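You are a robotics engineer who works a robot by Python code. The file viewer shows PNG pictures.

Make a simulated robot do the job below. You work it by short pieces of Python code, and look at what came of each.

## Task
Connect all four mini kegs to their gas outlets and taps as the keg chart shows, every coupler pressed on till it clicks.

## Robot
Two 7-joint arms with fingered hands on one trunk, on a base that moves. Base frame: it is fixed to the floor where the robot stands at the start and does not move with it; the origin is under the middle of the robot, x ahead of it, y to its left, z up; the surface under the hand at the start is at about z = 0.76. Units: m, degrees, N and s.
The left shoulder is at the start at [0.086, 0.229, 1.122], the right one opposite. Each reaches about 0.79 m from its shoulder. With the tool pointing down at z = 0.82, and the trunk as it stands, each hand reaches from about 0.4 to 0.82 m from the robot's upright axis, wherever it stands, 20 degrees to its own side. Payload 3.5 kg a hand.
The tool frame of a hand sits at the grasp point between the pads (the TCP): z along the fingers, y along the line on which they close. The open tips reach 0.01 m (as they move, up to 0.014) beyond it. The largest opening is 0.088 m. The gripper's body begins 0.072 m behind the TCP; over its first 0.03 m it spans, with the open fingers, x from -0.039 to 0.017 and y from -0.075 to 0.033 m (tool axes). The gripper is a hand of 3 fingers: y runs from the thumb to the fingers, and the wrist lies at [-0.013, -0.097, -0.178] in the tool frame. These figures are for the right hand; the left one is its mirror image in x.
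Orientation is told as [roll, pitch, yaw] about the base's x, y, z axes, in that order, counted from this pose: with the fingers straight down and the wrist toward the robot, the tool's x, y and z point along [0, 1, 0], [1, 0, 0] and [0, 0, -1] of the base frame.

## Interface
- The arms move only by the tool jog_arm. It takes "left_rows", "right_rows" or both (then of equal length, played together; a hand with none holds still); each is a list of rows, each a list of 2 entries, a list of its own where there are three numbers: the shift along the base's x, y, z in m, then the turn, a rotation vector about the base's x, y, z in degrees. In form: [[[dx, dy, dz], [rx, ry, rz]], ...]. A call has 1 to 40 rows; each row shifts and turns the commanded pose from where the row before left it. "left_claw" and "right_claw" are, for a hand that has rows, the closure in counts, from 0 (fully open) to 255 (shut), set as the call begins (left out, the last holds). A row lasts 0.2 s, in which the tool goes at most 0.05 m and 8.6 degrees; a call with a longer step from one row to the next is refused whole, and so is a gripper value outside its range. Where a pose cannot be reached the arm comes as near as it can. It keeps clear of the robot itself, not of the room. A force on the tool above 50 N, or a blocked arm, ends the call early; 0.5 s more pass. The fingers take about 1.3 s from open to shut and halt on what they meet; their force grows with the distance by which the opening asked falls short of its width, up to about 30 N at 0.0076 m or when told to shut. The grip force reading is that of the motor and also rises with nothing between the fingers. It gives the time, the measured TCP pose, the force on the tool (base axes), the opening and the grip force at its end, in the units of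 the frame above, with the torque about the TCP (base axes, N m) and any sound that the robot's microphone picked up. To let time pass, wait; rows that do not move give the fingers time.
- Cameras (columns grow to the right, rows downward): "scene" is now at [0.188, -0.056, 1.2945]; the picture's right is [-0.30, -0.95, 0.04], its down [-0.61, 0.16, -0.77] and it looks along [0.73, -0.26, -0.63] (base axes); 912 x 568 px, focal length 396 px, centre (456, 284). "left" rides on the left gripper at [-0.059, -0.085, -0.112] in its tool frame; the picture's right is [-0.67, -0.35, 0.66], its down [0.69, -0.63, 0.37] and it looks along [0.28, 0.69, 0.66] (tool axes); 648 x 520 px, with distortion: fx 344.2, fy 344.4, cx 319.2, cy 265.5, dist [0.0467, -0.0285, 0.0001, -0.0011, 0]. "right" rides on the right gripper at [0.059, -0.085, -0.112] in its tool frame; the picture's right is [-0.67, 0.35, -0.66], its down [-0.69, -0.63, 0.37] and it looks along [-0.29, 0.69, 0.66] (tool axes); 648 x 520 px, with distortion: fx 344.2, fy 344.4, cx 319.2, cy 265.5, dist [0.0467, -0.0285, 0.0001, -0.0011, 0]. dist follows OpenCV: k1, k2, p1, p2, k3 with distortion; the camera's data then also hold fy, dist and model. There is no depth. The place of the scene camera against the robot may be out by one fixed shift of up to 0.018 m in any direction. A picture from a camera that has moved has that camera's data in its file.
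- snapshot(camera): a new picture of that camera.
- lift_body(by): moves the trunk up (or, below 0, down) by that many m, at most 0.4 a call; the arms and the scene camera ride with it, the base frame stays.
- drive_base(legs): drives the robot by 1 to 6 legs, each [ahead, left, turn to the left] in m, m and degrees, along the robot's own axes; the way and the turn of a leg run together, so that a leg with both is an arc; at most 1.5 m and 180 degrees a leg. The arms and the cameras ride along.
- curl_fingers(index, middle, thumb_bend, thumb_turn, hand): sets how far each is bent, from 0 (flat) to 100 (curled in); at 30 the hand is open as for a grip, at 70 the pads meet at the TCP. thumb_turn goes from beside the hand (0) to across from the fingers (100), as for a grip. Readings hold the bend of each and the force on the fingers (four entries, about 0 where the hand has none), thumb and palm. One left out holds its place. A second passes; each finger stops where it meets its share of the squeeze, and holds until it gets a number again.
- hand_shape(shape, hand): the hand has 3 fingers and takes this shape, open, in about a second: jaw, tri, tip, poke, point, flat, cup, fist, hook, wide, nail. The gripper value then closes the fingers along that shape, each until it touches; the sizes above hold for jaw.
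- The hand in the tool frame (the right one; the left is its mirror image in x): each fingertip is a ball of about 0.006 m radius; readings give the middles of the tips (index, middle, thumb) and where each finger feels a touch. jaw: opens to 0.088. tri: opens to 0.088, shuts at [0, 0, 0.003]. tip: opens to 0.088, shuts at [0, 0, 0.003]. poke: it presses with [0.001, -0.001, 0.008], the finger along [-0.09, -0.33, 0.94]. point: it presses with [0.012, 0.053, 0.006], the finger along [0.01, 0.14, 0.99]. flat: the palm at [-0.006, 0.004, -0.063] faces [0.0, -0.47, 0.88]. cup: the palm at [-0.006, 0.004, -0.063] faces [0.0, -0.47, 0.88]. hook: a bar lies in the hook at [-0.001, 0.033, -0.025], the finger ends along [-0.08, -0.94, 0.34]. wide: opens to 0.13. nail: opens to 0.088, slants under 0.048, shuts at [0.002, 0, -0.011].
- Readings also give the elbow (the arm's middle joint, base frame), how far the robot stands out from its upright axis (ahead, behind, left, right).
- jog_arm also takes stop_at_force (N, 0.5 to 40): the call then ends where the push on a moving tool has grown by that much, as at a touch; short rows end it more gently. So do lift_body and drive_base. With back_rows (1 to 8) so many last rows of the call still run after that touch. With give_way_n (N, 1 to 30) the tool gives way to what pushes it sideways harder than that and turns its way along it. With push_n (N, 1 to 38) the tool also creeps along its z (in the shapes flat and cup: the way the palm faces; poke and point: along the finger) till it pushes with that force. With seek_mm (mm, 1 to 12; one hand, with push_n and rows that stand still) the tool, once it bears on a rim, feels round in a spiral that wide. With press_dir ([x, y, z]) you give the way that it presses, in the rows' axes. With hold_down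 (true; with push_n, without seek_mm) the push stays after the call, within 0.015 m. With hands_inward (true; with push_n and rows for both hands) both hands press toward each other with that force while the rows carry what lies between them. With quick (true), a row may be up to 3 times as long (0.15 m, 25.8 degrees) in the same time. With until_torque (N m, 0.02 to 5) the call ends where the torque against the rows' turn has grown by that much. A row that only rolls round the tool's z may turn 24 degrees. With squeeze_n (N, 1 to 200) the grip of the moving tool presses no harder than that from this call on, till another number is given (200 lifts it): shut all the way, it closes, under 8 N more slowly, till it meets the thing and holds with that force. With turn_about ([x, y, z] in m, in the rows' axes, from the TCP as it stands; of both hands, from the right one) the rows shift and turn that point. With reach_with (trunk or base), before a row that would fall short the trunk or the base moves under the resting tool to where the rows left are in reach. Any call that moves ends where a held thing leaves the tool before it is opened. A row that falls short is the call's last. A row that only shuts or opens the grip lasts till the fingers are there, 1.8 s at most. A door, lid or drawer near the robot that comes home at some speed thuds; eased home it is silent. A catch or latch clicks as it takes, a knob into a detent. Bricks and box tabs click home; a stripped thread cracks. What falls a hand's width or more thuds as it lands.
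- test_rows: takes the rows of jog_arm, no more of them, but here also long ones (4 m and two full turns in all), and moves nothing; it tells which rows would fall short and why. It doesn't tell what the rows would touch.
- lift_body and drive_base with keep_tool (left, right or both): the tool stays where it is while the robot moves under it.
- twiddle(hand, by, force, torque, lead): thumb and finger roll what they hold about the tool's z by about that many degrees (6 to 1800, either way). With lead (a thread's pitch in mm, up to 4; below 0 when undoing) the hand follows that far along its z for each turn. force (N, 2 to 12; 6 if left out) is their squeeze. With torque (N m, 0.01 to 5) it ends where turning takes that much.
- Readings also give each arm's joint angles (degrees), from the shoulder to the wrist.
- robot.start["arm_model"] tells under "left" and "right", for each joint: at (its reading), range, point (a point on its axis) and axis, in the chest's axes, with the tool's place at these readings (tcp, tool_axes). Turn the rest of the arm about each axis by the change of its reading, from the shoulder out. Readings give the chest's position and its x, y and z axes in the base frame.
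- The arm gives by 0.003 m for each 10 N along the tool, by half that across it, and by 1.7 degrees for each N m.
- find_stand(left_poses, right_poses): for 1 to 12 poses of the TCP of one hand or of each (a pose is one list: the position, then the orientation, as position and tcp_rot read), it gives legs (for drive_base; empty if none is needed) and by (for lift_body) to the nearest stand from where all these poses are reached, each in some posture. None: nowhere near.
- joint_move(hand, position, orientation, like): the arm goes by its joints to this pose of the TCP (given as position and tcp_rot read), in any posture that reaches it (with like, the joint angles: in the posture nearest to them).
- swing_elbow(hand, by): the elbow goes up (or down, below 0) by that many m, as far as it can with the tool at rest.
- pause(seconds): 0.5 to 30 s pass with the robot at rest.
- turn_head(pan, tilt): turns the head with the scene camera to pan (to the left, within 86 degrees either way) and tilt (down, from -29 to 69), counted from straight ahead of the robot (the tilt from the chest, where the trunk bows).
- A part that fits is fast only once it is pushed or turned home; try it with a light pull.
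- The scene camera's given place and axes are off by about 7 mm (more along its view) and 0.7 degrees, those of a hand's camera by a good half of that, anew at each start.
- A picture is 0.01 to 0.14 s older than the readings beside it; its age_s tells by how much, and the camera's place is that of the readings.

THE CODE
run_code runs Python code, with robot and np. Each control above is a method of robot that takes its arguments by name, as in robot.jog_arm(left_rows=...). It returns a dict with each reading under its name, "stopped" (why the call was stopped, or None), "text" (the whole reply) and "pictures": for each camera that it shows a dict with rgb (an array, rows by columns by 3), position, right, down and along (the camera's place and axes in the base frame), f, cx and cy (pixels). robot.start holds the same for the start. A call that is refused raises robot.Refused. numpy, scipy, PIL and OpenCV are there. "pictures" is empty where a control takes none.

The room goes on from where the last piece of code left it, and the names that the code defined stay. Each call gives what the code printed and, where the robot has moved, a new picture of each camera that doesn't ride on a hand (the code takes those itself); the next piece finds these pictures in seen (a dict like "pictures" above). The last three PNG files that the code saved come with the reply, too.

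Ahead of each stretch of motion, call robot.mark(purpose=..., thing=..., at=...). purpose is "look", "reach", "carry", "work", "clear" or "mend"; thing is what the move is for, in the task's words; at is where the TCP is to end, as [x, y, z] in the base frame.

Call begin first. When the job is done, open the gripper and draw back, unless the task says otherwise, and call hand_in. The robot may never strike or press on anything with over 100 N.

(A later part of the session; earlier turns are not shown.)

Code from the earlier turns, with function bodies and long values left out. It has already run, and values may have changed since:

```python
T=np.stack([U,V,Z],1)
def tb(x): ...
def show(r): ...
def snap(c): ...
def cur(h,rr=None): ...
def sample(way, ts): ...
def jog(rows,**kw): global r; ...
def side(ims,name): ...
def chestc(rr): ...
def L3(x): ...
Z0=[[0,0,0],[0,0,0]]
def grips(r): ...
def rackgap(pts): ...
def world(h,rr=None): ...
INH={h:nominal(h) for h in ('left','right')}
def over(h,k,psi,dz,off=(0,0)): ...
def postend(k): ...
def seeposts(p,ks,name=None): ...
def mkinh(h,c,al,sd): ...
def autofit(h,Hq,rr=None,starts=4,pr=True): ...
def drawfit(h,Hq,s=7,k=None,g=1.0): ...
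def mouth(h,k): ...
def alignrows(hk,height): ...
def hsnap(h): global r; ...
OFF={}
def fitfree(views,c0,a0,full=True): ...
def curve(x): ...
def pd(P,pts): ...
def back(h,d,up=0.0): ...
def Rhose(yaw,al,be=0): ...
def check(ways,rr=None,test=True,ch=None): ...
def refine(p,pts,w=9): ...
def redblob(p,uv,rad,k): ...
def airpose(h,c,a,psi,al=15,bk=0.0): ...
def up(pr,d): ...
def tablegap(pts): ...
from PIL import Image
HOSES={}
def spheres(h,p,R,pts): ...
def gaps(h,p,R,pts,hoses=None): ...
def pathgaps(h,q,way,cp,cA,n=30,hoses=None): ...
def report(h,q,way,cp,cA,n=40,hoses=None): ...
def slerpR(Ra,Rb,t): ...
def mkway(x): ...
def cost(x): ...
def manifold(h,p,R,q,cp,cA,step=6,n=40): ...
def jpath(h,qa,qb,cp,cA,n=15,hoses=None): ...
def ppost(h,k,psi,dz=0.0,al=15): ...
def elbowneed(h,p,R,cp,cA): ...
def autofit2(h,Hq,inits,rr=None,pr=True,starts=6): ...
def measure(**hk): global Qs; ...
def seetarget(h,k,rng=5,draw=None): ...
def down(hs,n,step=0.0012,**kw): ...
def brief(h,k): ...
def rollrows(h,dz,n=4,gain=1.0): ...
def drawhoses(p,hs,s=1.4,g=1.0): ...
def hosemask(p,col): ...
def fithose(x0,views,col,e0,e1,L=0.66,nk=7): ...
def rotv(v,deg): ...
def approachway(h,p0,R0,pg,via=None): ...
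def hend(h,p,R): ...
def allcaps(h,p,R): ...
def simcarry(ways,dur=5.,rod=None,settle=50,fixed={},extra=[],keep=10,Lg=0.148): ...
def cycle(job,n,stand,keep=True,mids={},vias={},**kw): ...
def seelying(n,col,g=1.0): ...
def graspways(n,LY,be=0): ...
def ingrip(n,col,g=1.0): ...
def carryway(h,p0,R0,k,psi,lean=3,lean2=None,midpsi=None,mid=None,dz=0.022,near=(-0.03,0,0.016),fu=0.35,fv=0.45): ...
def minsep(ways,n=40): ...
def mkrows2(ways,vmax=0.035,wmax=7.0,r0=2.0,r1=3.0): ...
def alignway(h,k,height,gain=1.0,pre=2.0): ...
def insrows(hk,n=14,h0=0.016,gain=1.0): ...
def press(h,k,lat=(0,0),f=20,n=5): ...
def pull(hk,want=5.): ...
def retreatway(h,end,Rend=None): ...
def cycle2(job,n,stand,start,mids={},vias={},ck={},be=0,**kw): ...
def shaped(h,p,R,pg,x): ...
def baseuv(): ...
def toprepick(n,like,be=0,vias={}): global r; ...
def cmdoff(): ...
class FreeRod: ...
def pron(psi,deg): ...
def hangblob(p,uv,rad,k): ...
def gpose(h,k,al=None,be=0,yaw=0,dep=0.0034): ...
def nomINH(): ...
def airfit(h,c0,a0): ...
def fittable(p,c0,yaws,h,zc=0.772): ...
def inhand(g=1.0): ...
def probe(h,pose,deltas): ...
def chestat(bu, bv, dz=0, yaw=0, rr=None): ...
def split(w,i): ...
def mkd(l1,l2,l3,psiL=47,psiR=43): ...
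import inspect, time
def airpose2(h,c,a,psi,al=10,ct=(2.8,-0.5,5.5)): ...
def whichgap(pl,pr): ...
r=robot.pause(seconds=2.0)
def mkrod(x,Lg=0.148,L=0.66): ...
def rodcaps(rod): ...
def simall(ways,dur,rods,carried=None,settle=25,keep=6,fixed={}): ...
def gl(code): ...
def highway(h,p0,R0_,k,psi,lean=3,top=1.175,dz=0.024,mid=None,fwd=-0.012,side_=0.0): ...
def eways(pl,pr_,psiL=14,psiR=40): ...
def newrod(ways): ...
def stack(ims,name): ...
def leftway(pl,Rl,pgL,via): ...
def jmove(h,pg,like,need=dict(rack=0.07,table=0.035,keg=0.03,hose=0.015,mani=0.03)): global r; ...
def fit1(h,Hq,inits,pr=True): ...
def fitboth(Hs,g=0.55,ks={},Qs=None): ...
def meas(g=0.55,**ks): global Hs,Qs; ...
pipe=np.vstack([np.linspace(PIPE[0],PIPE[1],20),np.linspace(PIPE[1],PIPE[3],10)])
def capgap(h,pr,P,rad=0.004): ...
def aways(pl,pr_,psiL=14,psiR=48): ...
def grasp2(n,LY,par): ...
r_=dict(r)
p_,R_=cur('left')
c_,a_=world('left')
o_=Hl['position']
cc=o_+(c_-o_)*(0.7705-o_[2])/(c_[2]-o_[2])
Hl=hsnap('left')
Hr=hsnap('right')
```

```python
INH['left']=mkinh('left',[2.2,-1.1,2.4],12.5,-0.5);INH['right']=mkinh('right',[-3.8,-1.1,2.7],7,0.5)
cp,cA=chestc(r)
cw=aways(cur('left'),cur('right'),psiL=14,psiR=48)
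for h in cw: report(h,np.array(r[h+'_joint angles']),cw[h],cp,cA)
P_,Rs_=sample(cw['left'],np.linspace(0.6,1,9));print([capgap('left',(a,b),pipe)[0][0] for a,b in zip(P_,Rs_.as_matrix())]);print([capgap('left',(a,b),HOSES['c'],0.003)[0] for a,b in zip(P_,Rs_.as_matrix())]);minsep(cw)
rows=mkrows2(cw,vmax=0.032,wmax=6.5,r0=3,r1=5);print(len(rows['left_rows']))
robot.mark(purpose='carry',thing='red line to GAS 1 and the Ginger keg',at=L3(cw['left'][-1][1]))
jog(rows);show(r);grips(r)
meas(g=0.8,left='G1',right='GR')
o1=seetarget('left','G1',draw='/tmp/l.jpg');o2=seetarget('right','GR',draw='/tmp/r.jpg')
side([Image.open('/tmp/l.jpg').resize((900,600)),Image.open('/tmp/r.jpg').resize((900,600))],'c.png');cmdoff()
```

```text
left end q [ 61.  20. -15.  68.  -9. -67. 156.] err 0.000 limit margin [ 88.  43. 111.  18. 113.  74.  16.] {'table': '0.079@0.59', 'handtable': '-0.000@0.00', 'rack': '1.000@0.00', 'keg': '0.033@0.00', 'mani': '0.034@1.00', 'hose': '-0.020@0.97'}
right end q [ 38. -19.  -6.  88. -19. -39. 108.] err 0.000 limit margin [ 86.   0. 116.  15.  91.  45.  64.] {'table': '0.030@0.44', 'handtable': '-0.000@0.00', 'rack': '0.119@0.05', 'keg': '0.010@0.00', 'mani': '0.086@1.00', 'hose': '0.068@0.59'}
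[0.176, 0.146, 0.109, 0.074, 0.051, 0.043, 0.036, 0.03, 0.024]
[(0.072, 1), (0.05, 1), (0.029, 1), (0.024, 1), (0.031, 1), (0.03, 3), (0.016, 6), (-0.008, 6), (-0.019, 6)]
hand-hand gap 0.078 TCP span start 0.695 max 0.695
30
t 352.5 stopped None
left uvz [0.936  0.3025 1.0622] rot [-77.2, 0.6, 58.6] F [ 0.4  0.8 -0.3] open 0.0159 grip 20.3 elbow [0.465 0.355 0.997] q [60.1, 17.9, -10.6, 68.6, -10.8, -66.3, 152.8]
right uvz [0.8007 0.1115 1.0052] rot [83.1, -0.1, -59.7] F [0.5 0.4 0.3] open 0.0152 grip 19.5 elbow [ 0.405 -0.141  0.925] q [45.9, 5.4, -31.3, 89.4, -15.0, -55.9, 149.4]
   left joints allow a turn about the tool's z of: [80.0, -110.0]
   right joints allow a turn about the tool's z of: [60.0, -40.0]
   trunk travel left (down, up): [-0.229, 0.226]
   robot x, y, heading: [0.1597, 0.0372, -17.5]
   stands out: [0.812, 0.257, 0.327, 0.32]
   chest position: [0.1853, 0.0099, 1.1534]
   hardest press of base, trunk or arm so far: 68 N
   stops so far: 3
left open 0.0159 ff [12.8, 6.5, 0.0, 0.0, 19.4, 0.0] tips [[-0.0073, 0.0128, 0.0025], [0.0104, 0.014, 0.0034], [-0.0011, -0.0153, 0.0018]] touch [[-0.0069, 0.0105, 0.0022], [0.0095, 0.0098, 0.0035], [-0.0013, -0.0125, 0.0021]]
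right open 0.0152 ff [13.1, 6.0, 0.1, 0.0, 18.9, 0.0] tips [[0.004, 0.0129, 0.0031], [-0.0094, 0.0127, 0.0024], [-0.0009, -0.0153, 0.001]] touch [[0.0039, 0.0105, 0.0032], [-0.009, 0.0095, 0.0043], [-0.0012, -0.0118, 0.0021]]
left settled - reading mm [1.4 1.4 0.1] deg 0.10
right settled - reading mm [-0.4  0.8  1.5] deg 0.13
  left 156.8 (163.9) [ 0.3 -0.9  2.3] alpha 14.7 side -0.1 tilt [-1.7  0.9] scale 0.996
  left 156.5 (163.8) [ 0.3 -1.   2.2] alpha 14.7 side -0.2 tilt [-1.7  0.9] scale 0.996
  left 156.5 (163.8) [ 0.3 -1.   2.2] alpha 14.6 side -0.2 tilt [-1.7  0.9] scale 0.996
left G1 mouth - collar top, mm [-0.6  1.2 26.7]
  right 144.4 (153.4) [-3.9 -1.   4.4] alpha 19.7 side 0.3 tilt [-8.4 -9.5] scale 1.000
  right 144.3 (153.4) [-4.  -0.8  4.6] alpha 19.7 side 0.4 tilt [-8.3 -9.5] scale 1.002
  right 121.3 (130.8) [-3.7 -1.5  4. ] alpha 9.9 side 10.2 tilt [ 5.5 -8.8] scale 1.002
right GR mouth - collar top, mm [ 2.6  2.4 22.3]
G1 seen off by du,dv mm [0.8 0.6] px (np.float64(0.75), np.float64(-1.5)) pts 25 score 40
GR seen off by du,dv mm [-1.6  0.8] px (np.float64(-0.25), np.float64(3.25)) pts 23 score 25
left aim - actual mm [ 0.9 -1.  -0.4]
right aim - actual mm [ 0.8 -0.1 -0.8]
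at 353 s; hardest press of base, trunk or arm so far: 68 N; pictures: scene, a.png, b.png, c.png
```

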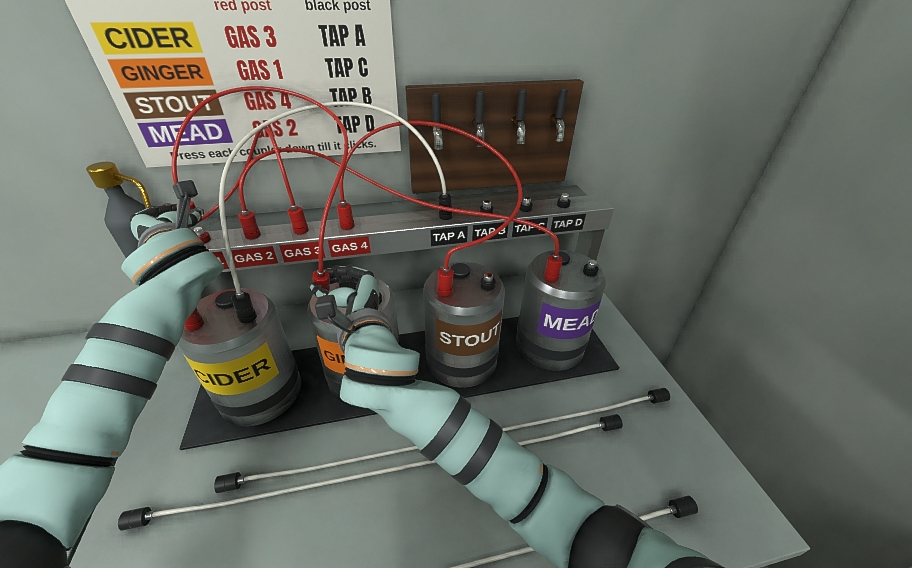

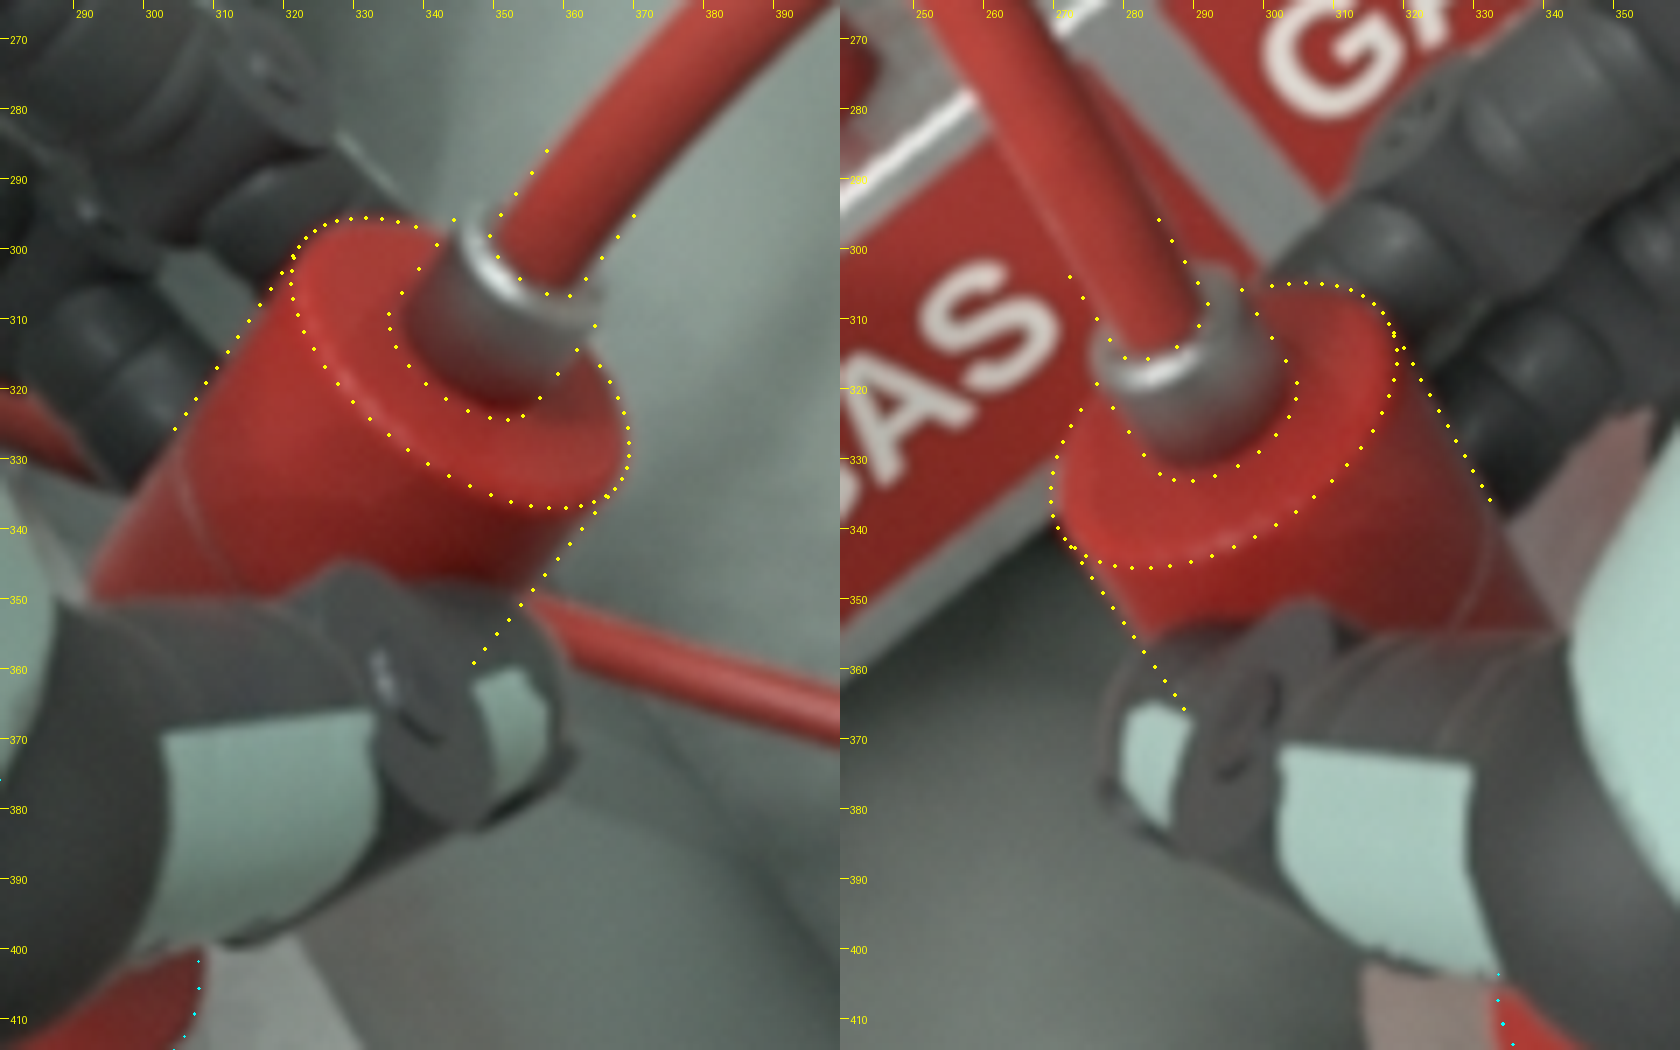

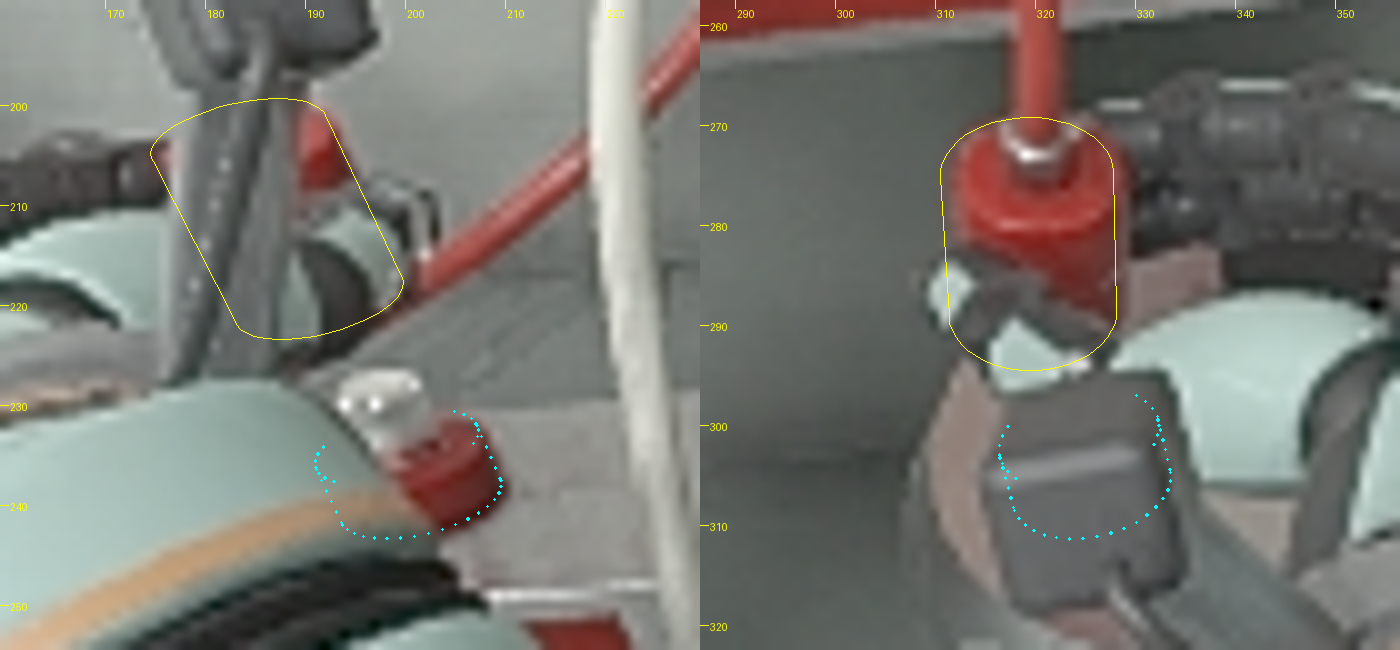

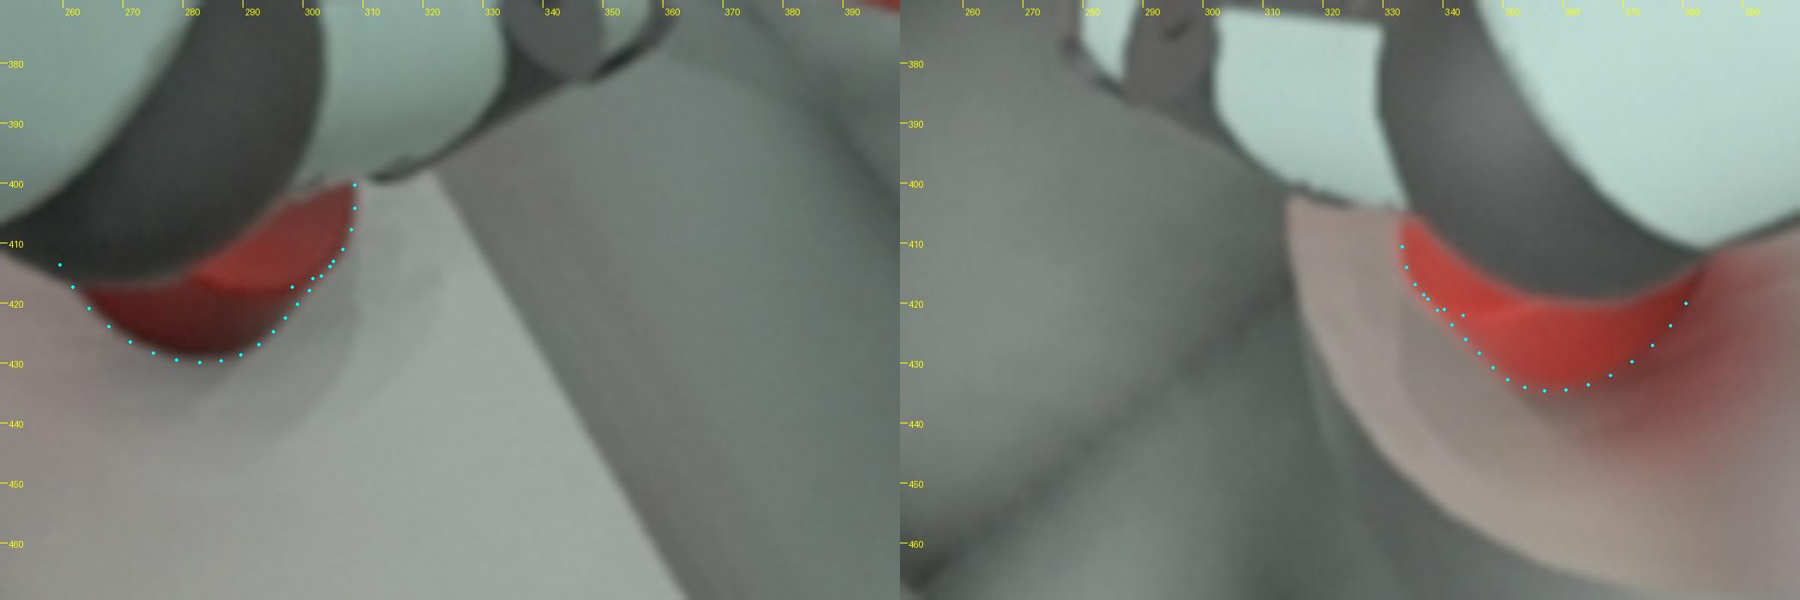

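```python
OFF['G1']=o1+[-0.0005,-0.0002];OFF['GR']=o2+[-0.0001,0]
robot.mark(purpose='work',thing='red couplers onto GAS 1 and the Ginger keg',at=L3(over('left','G1',14,0)[0]))
jog(insrows({'left':'G1','right':'GR'},n=11,gain=0.8,h0=0.017),stop_at_force=6);brief('left','G1');brief('right','GR');grips(r)
meas(g=0.8,left='G1',right='GR')
```

```text
left G1 mouth - collar top, mm [-1.  -0.5  8.4]
   stopped stopped in row 15 (left hand): the force on the tool changed by as much as was asked; the commanded pose now lies on the row's line, as far along as the tool got F [-1.7  0.1  2.5] open 0.0154 [] touch [[-0.007, 0.0097, 0.0021], [0.0092, 0.0104, 0.0026], [-0.0009, -0.0123, 0.0026]]
right GR mouth - collar top, mm [-1.8  0.5  7.4]
   stopped stopped in row 15 (left hand): the force on the tool changed by as much as was asked; the commanded pose now lies on the row's line, as far along as the tool got F [-1.1 -0.7 -1.5] open 0.0147 [] touch [[0.0074, 0.0104, 0.0035], [-0.0091, 0.0106, 0.0041], [0.0004, -0.0115, 0.0017]]
left open 0.0154 ff [12.8, 7.0, 0.0, 0.0, 19.3, 0.0] tips [[-0.0073, 0.0128, 0.0025], [0.0087, 0.0129, 0.0032], [-0.0011, -0.0158, 0.0021]] touch [[-0.007, 0.0097, 0.0021], [0.0092, 0.0104, 0.0026], [-0.0009, -0.0123, 0.0026]]
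right open 0.0147 ff [11.7, 7.2, 0.1, 0.0, 19.6, 0.0] tips [[0.0074, 0.0126, 0.0038], [-0.0093, 0.0134, 0.0027], [-0.0009, -0.0153, 0.001]] touch [[0.0074, 0.0104, 0.0035], [-0.0091, 0.0106, 0.0041], [0.0004, -0.0115, 0.0017]]
left settled - reading mm [ 0.7  1.4 -1. ] deg 0.13
right settled - reading mm [-1.5  0.6  0.6] deg 0.24
  left 151.4 (157.2) [ 0.3 -1.   2.5] alpha 13.0 side -1.6 tilt [ 0.5 -3.1] scale 0.996
  left 151.3 (157.4) [ 0.2 -1.1  2.3] alpha 12.9 side -1.6 tilt [ 0.6 -3.2] scale 0.994
  left 151.2 (157.2) [ 0.2 -1.   2.4] alpha 13.0 side -1.7 tilt [ 0.4 -3.3] scale 0.996
left G1 mouth - collar top, mm [-0.4  1.2  7.5]
  right 150.0 (156.6) [-2.9 -0.3  4.9] alpha 18.5 side -2.5 tilt [-4.3  1.8] scale 1.002
  right 149.9 (156.6) [-2.9 -0.2  5. ] alpha 18.5 side -2.5 tilt [-4.4  1.7] scale 1.002
  right 149.9 (156.6) [-2.8 -0.3  4.9] alpha 18.6 side -2.6 tilt [-4.5  1.7] scale 1.002
right GR mouth - collar top, mm [-2.   0.6  8.8]
at 356 s; hardest press of base, trunk or arm so far: 68 N; pictures: scene, a.png, b.png
```

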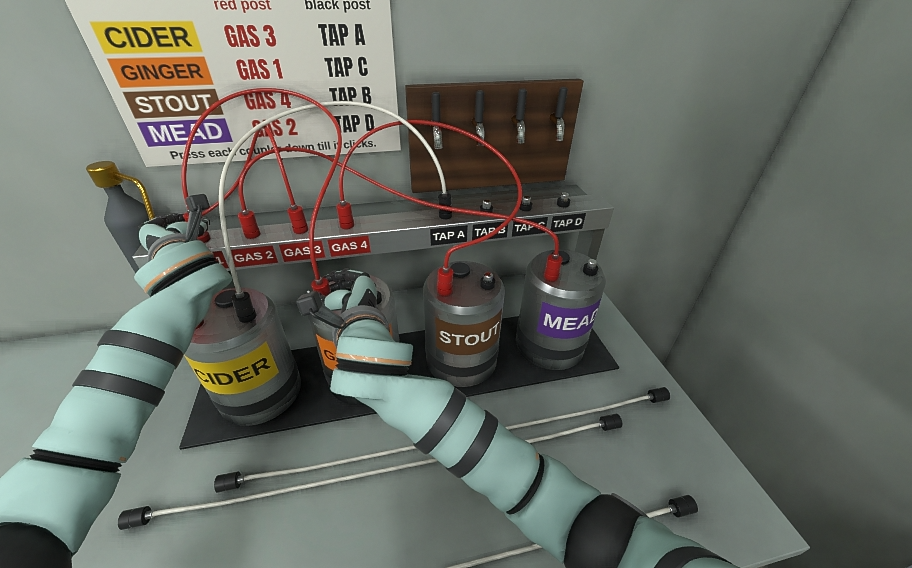

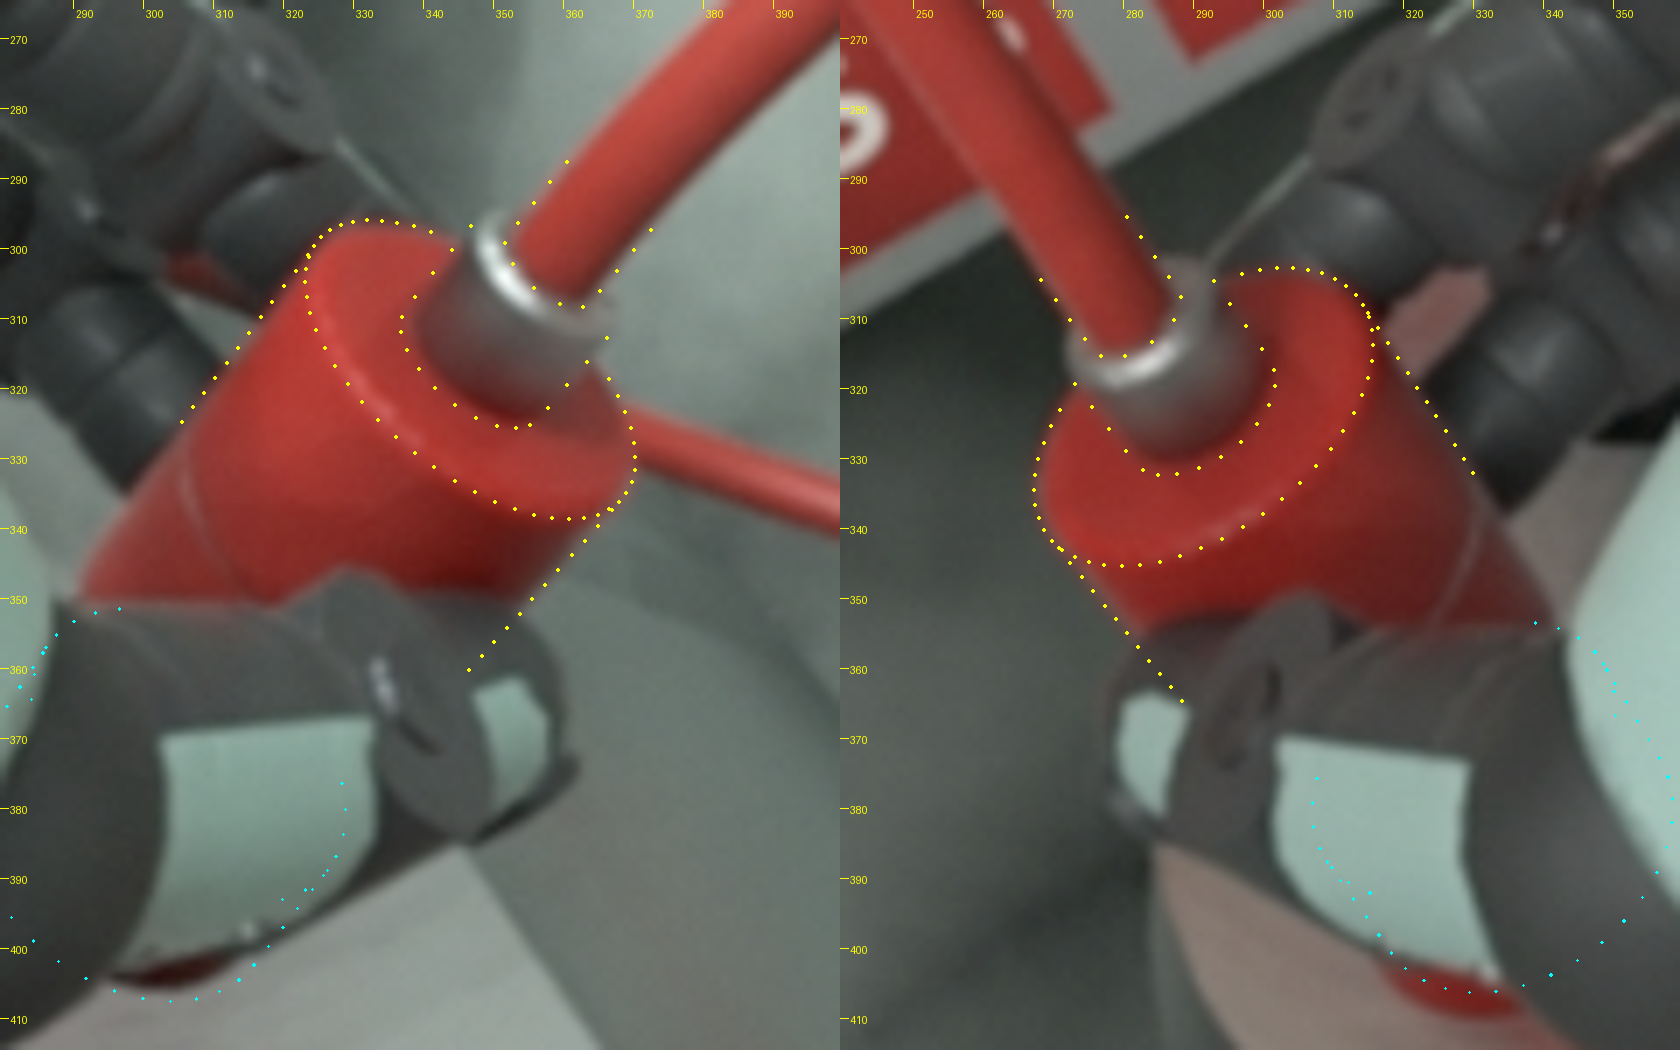

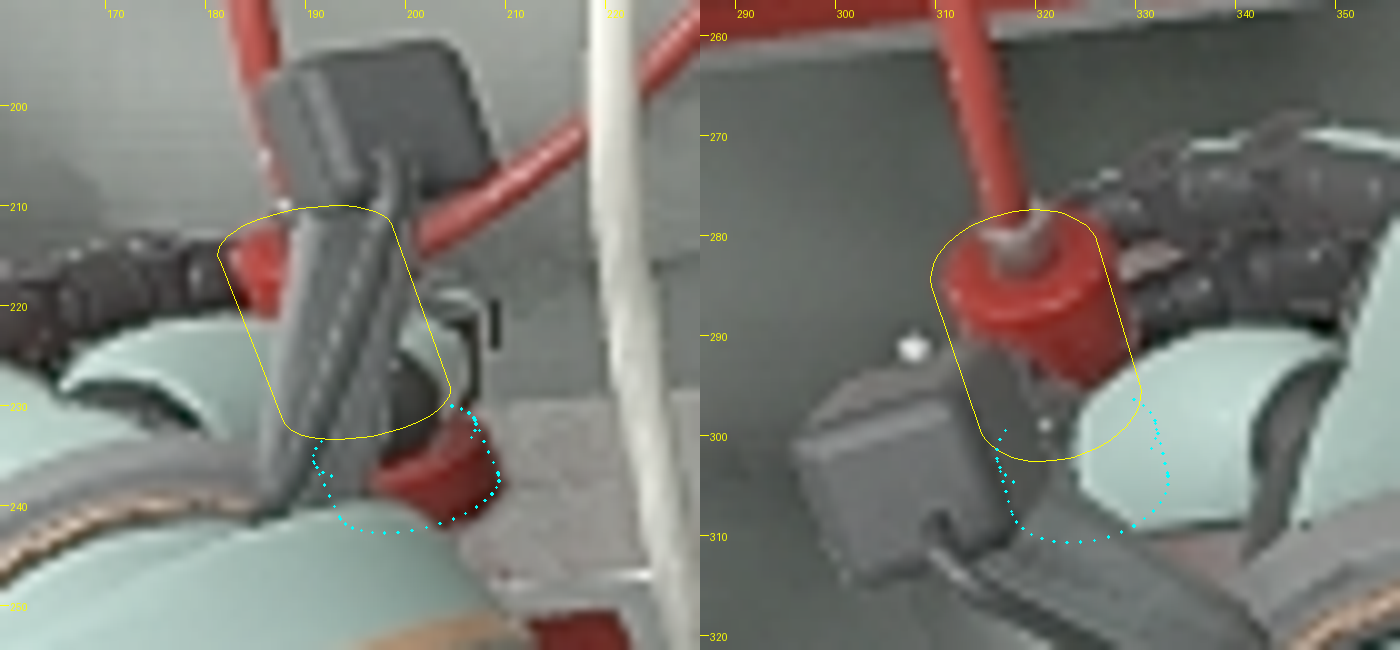

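```python
okR=press('right','GR',(0.0,0),f=20,n=8);print(okR)
if okR:
    okL=press('left','G1',(0.0,0),f=20,n=9);print(okL)
    if okL: pull({'left':'G1','right':'GR'},want=5)
```

```text
right GR mouth - collar top, mm [-0.6 -0.5 -4.2]
   stopped None F [ 2.8 -3.6 14.6] open 0.0153 ['heard: snap'] touch [[0.008, 0.0124, 0.0026], [-0.0102, 0.011, 0.0055], [0.0034, -0.0104, 0.0018]]
True
left G1 mouth - collar top, mm [-0.8 -1.  -3.1]
   stopped None F [ 1.9  4.9 17. ] open 0.0154 ['heard: snap'] touch [[-0.0056, 0.0127, 0.0044], [0.0079, 0.0107, 0.0043], [-0.0028, -0.0122, 0.002]]
True
left G1 mouth - collar top, mm [ 0.7 -0.1 -1.1]
   stopped None F [-5.  -0.4 -0.7] open 0.0154 [] touch [[-0.0049, 0.011, 0.0029], [0.0084, 0.0098, 0.004], [-0.0007, -0.0119, 0.0022]]
   mean force [-4.25, 1.49, -0.56]
right GR mouth - collar top, mm [-0.6  0.3  1.8]
   stopped None F [-2.2 -0.7 -6.4] open 0.0143 [] touch [[0.005, 0.0101, 0.0031], [-0.0098, 0.0096, 0.0033], [-0.0028, -0.0114, 0.0034]]
   mean force [-2.09, -0.56, -7.65]
at 361 s; hardest press of base, trunk or arm so far: 68 N; pictures: scene
```

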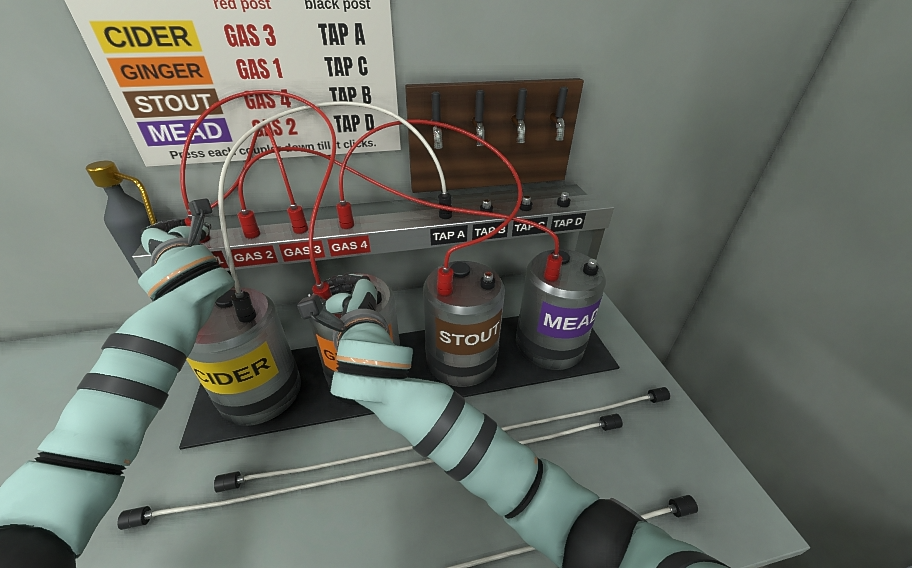

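```python
jog({'left_rows':[[[-0.0002,0,0.0012],[0,0,0]]]*3+[Z0]*2,'right_rows':[[[0,0,-0.001],[0,0,0]]]*3+[Z0]*2},right_claw=155);brief('left','G1');print(r['left_mean force']);grips(r)
Qs=snap('scene');Hl=hsnap('left');Hr=hsnap('right')
hd=fithose(HOSES['d']-np.outer(np.sin(np.linspace(0,np.pi,61))**2,[0,0,0.02]),[Qs,Hl,Hr],'red',postend('G4'),postend('SR'))
hb=fithose(HOSES['b']-np.outer(np.sin(np.linspace(0,np.pi,61))**2,[0,0,0.03]),[Qs,Hl,Hr],'red',postend('G2'),postend('MR'))
drawhoses(Qs,[hd,hb],s=2).save('a.png');side([drawhoses(Hl,[hd,hb]),drawhoses(Hr,[hd,hb])],'b.png')
print(np.round(hd[::5],3));print(np.round(hb[::5],3))
```

```text
left G1 mouth - collar top, mm [-0.2 -0.7  4. ]
   stopped None F [-1.7 -1.1 -7.7] open 0.0158 [] touch [[-0.0024, 0.0103, 0.0033], [0.0091, 0.0108, 0.0038], [0.0038, -0.0121, 0.002]]
[-2.29, -0.13, -6.45]
left open 0.0158 ff [13.1, 6.8, 0.1, 0.0, 20.3, 0.0] tips [[-0.0022, 0.0132, 0.0026], [0.0092, 0.0142, 0.0032], [0.0041, -0.016, 0.0025]] touch [[-0.0024, 0.0103, 0.0033], [0.0091, 0.0108, 0.0038], [0.0038, -0.0121, 0.002]]
right open 0.033 ff [0.0, 0.0, 0.0, 0.0, 0.1, 0.0] tips [[0.005, 0.024, 0.0041], [-0.0107, 0.0241, 0.0045], [-0.0014, -0.0247, 0.0023]] touch None
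left settled - reading mm [0.9 0.6 1.6] deg 0.15
right settled - reading mm [ 0.4  0.3 -1.1] deg 0.10
[[ 0.941  0.076  1.057]
 [ 0.954  0.065  1.107]
 [ 0.982  0.033  1.14 ]
 [ 1.006 -0.014  1.153]
 [ 1.013 -0.068  1.151]
 [ 1.    -0.121  1.141]
 [ 0.969 -0.164  1.127]
 [ 0.925 -0.192  1.111]
 [ 0.874 -0.2    1.094]
 [ 0.825 -0.182  1.079]
 [ 0.793 -0.14   1.065]
 [ 0.792 -0.09   1.044]
 [ 0.802 -0.064  1.002]]
[[ 0.941  0.226  1.057]
 [ 0.955  0.211  1.107]
 [ 0.985  0.173  1.128]
 [ 1.013  0.126  1.115]
 [ 1.02   0.079  1.087]
 [ 1.007  0.033  1.06 ]
 [ 0.98  -0.013  1.044]
 [ 0.945 -0.055  1.038]
 [ 0.905 -0.092  1.041]
 [ 0.864 -0.128  1.051]
 [ 0.832 -0.172  1.06 ]
 [ 0.811 -0.218  1.047]
 [ 0.803 -0.244  1.003]]
at 363 s; hardest press of base, trunk or arm so far: 68 N; pictures: scene, a.png, b.png
```

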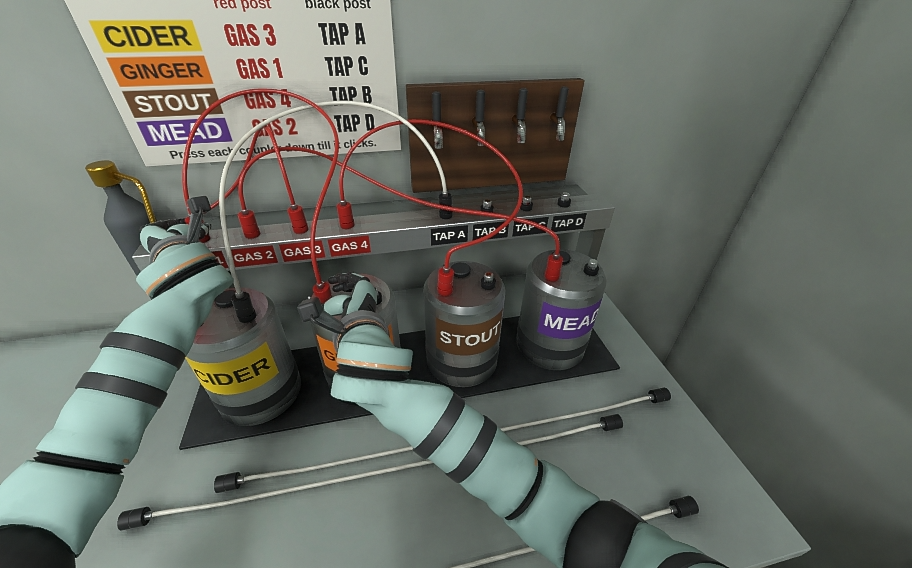

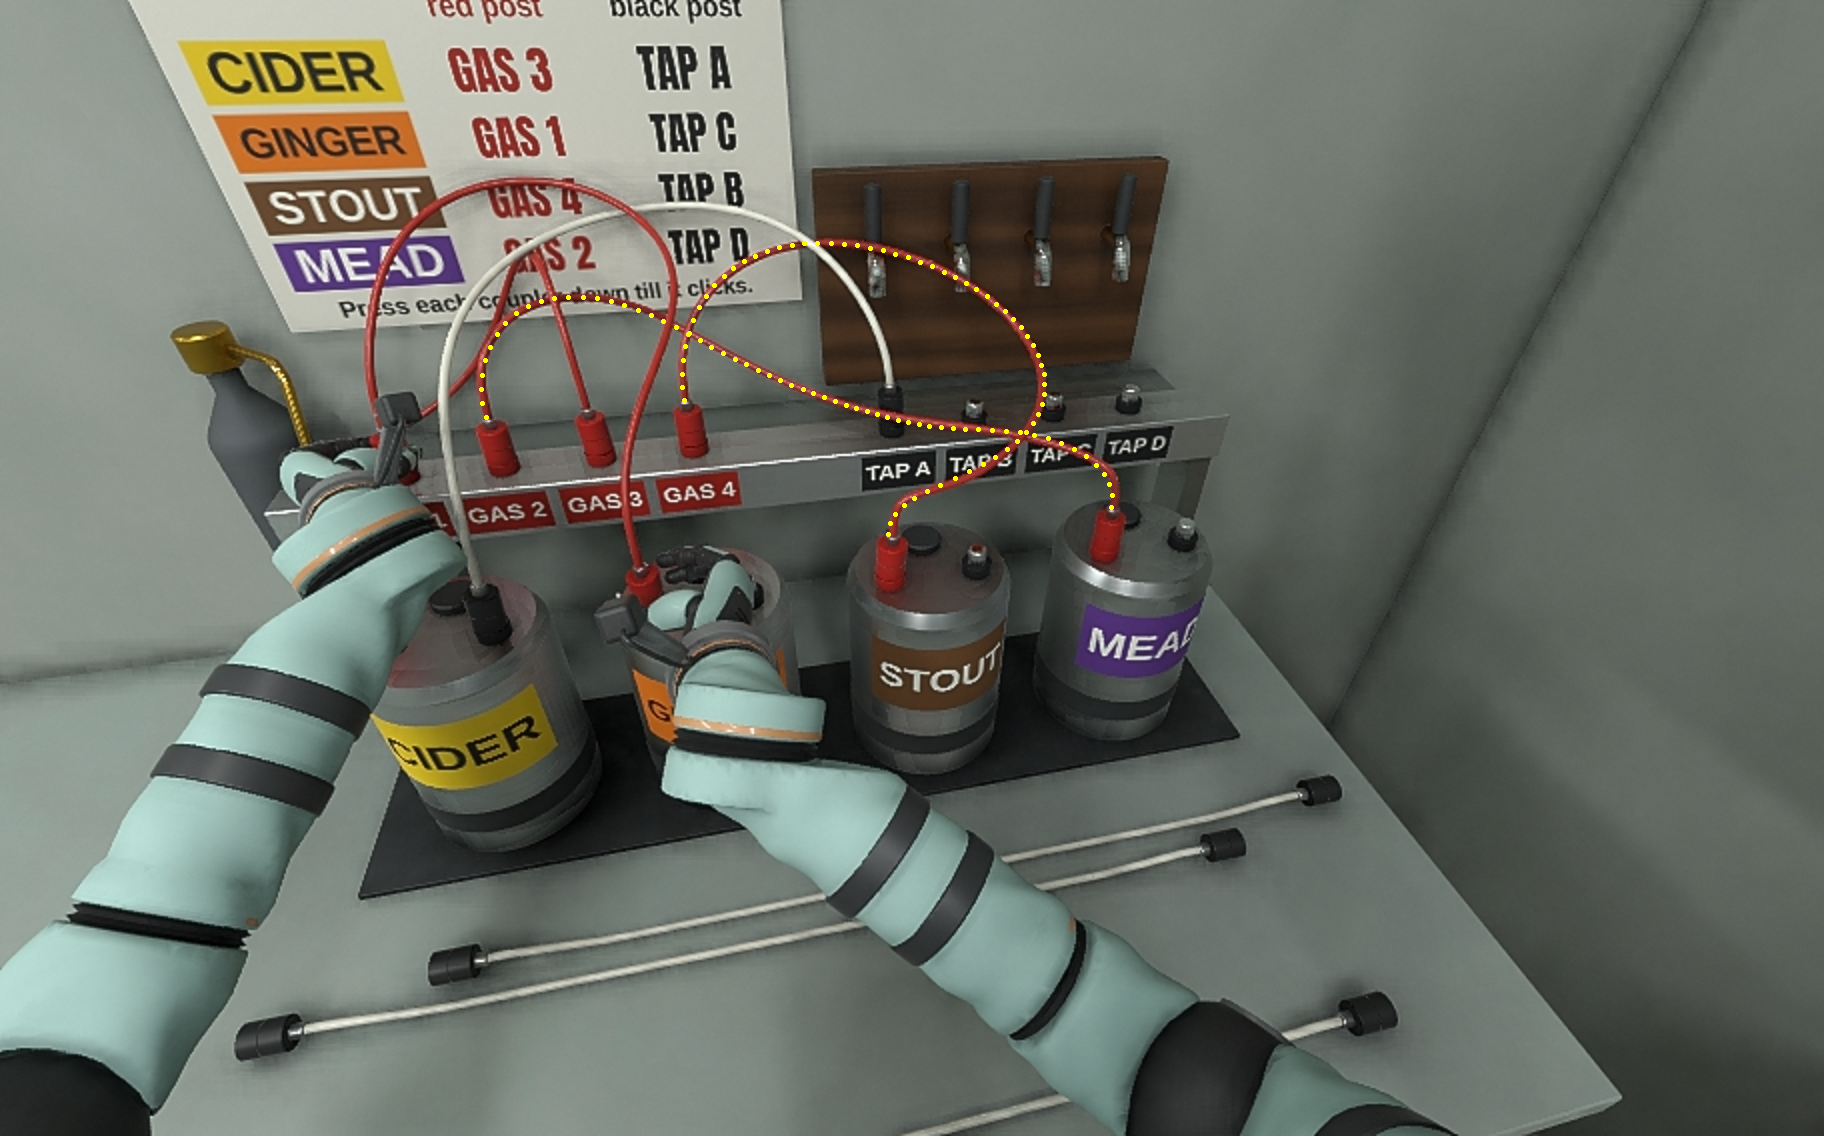

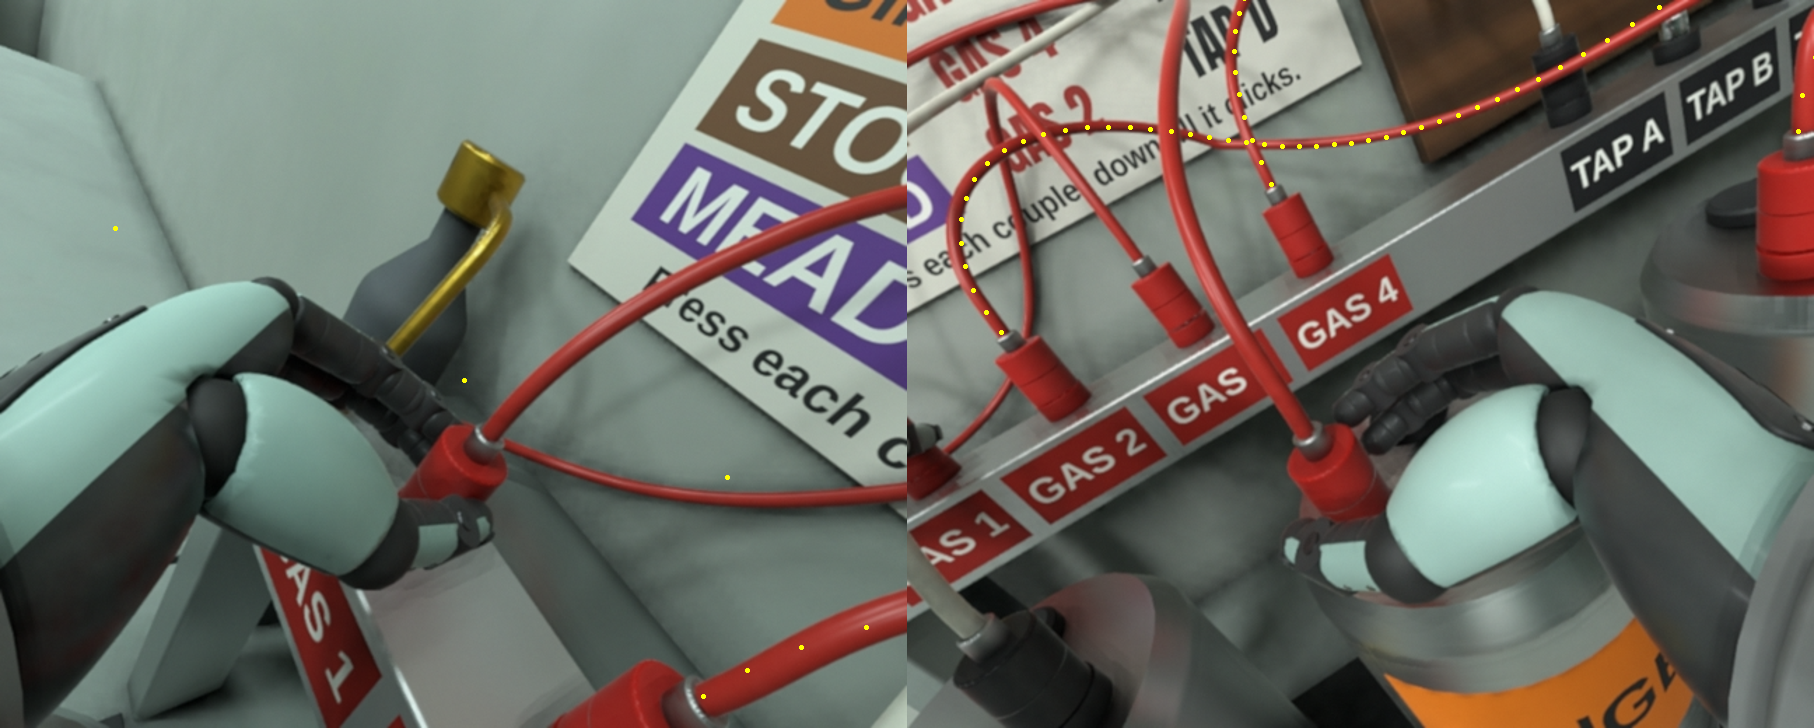

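```python
HOSES['d']=hd;HOSES['b']=hb
INH['left']=mkinh('left',[2.8,-1.1,3],8,-1.5);INH['right']=mkinh('right',[-3.2,-1.1,3.3],8,0)
tasks=[('left','SB',28),('left','SB',33),('right','TB',39),('left','GB',17),('right','TC',45),('right','TD',40),('right','TD',30),('right','MB',45),('left','MB',33)]
print(tasks)
for dz in (0,-0.03):
  for bv in (0.084,0.05,0.02,-0.01):
    c_,A_=chestat(0.141,bv,dz)
    print(dz,bv,[int(elbowneed(h,*over(h,k,psi,0.01),c_,A_)) for h,k,psi in tasks],end=' | ')
    for n,like in ((6,[14,12,17,109,36,-93,15.]),(7,[22,20,31,91,43,-88,-2.]),(2,[0,15,29,125,45,-93,4.])):
        pg=gpose('right','R%d'%n);M=manifold('right',*pg,np.array(like),c_,A_,step=8,n=8);G=[(gaps('right',*pg,pts),q) for q,pts in M]
        g,q=max(G,key=lambda x:min(x[0]['rack']-0.05,2*(x[0]['table']-0.02)));print('R%d rack %.3f table %.3f q2 %d q3 %d;'%(n,g['rack'],g['table'],q[1],q[2]),end=' ')
    print()
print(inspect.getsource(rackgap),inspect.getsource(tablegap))
```

```text
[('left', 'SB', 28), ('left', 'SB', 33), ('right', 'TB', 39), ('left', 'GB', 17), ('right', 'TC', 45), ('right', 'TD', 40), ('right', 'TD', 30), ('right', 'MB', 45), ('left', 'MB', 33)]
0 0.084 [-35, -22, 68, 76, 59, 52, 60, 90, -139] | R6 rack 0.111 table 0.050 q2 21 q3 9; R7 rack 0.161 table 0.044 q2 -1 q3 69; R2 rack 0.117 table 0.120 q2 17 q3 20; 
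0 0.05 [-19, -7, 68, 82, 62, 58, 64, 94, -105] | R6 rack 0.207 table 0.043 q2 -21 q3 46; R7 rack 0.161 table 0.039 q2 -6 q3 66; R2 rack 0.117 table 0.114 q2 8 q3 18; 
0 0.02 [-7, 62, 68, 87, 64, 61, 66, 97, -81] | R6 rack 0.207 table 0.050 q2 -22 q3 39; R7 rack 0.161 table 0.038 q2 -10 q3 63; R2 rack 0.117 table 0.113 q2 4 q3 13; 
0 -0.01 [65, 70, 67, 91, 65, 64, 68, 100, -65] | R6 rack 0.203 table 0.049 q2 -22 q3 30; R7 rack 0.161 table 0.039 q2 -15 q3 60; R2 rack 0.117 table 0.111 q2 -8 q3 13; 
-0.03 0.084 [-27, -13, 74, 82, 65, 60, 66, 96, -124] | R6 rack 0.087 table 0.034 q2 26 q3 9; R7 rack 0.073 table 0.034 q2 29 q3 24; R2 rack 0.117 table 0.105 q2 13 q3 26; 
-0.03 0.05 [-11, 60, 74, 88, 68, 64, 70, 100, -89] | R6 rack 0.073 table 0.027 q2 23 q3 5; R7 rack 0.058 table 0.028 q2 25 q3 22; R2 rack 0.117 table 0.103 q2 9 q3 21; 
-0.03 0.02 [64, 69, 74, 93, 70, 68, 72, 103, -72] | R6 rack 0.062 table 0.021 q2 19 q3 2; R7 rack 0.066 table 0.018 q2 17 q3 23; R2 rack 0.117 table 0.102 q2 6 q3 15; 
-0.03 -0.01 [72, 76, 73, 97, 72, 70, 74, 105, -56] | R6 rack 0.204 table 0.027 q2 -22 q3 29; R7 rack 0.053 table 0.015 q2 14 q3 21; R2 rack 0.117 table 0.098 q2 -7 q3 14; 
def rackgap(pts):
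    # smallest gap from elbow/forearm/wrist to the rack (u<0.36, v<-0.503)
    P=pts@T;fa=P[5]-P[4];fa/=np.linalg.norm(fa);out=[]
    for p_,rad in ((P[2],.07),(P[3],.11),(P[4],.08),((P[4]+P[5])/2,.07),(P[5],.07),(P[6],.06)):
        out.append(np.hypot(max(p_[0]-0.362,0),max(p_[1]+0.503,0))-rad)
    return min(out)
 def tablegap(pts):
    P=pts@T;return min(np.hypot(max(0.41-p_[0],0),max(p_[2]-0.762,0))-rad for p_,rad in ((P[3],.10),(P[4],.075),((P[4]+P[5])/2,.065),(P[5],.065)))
at 363 s; hardest press of base, trunk or arm so far: 68 N; pictures: none, as the robot has not moved
```

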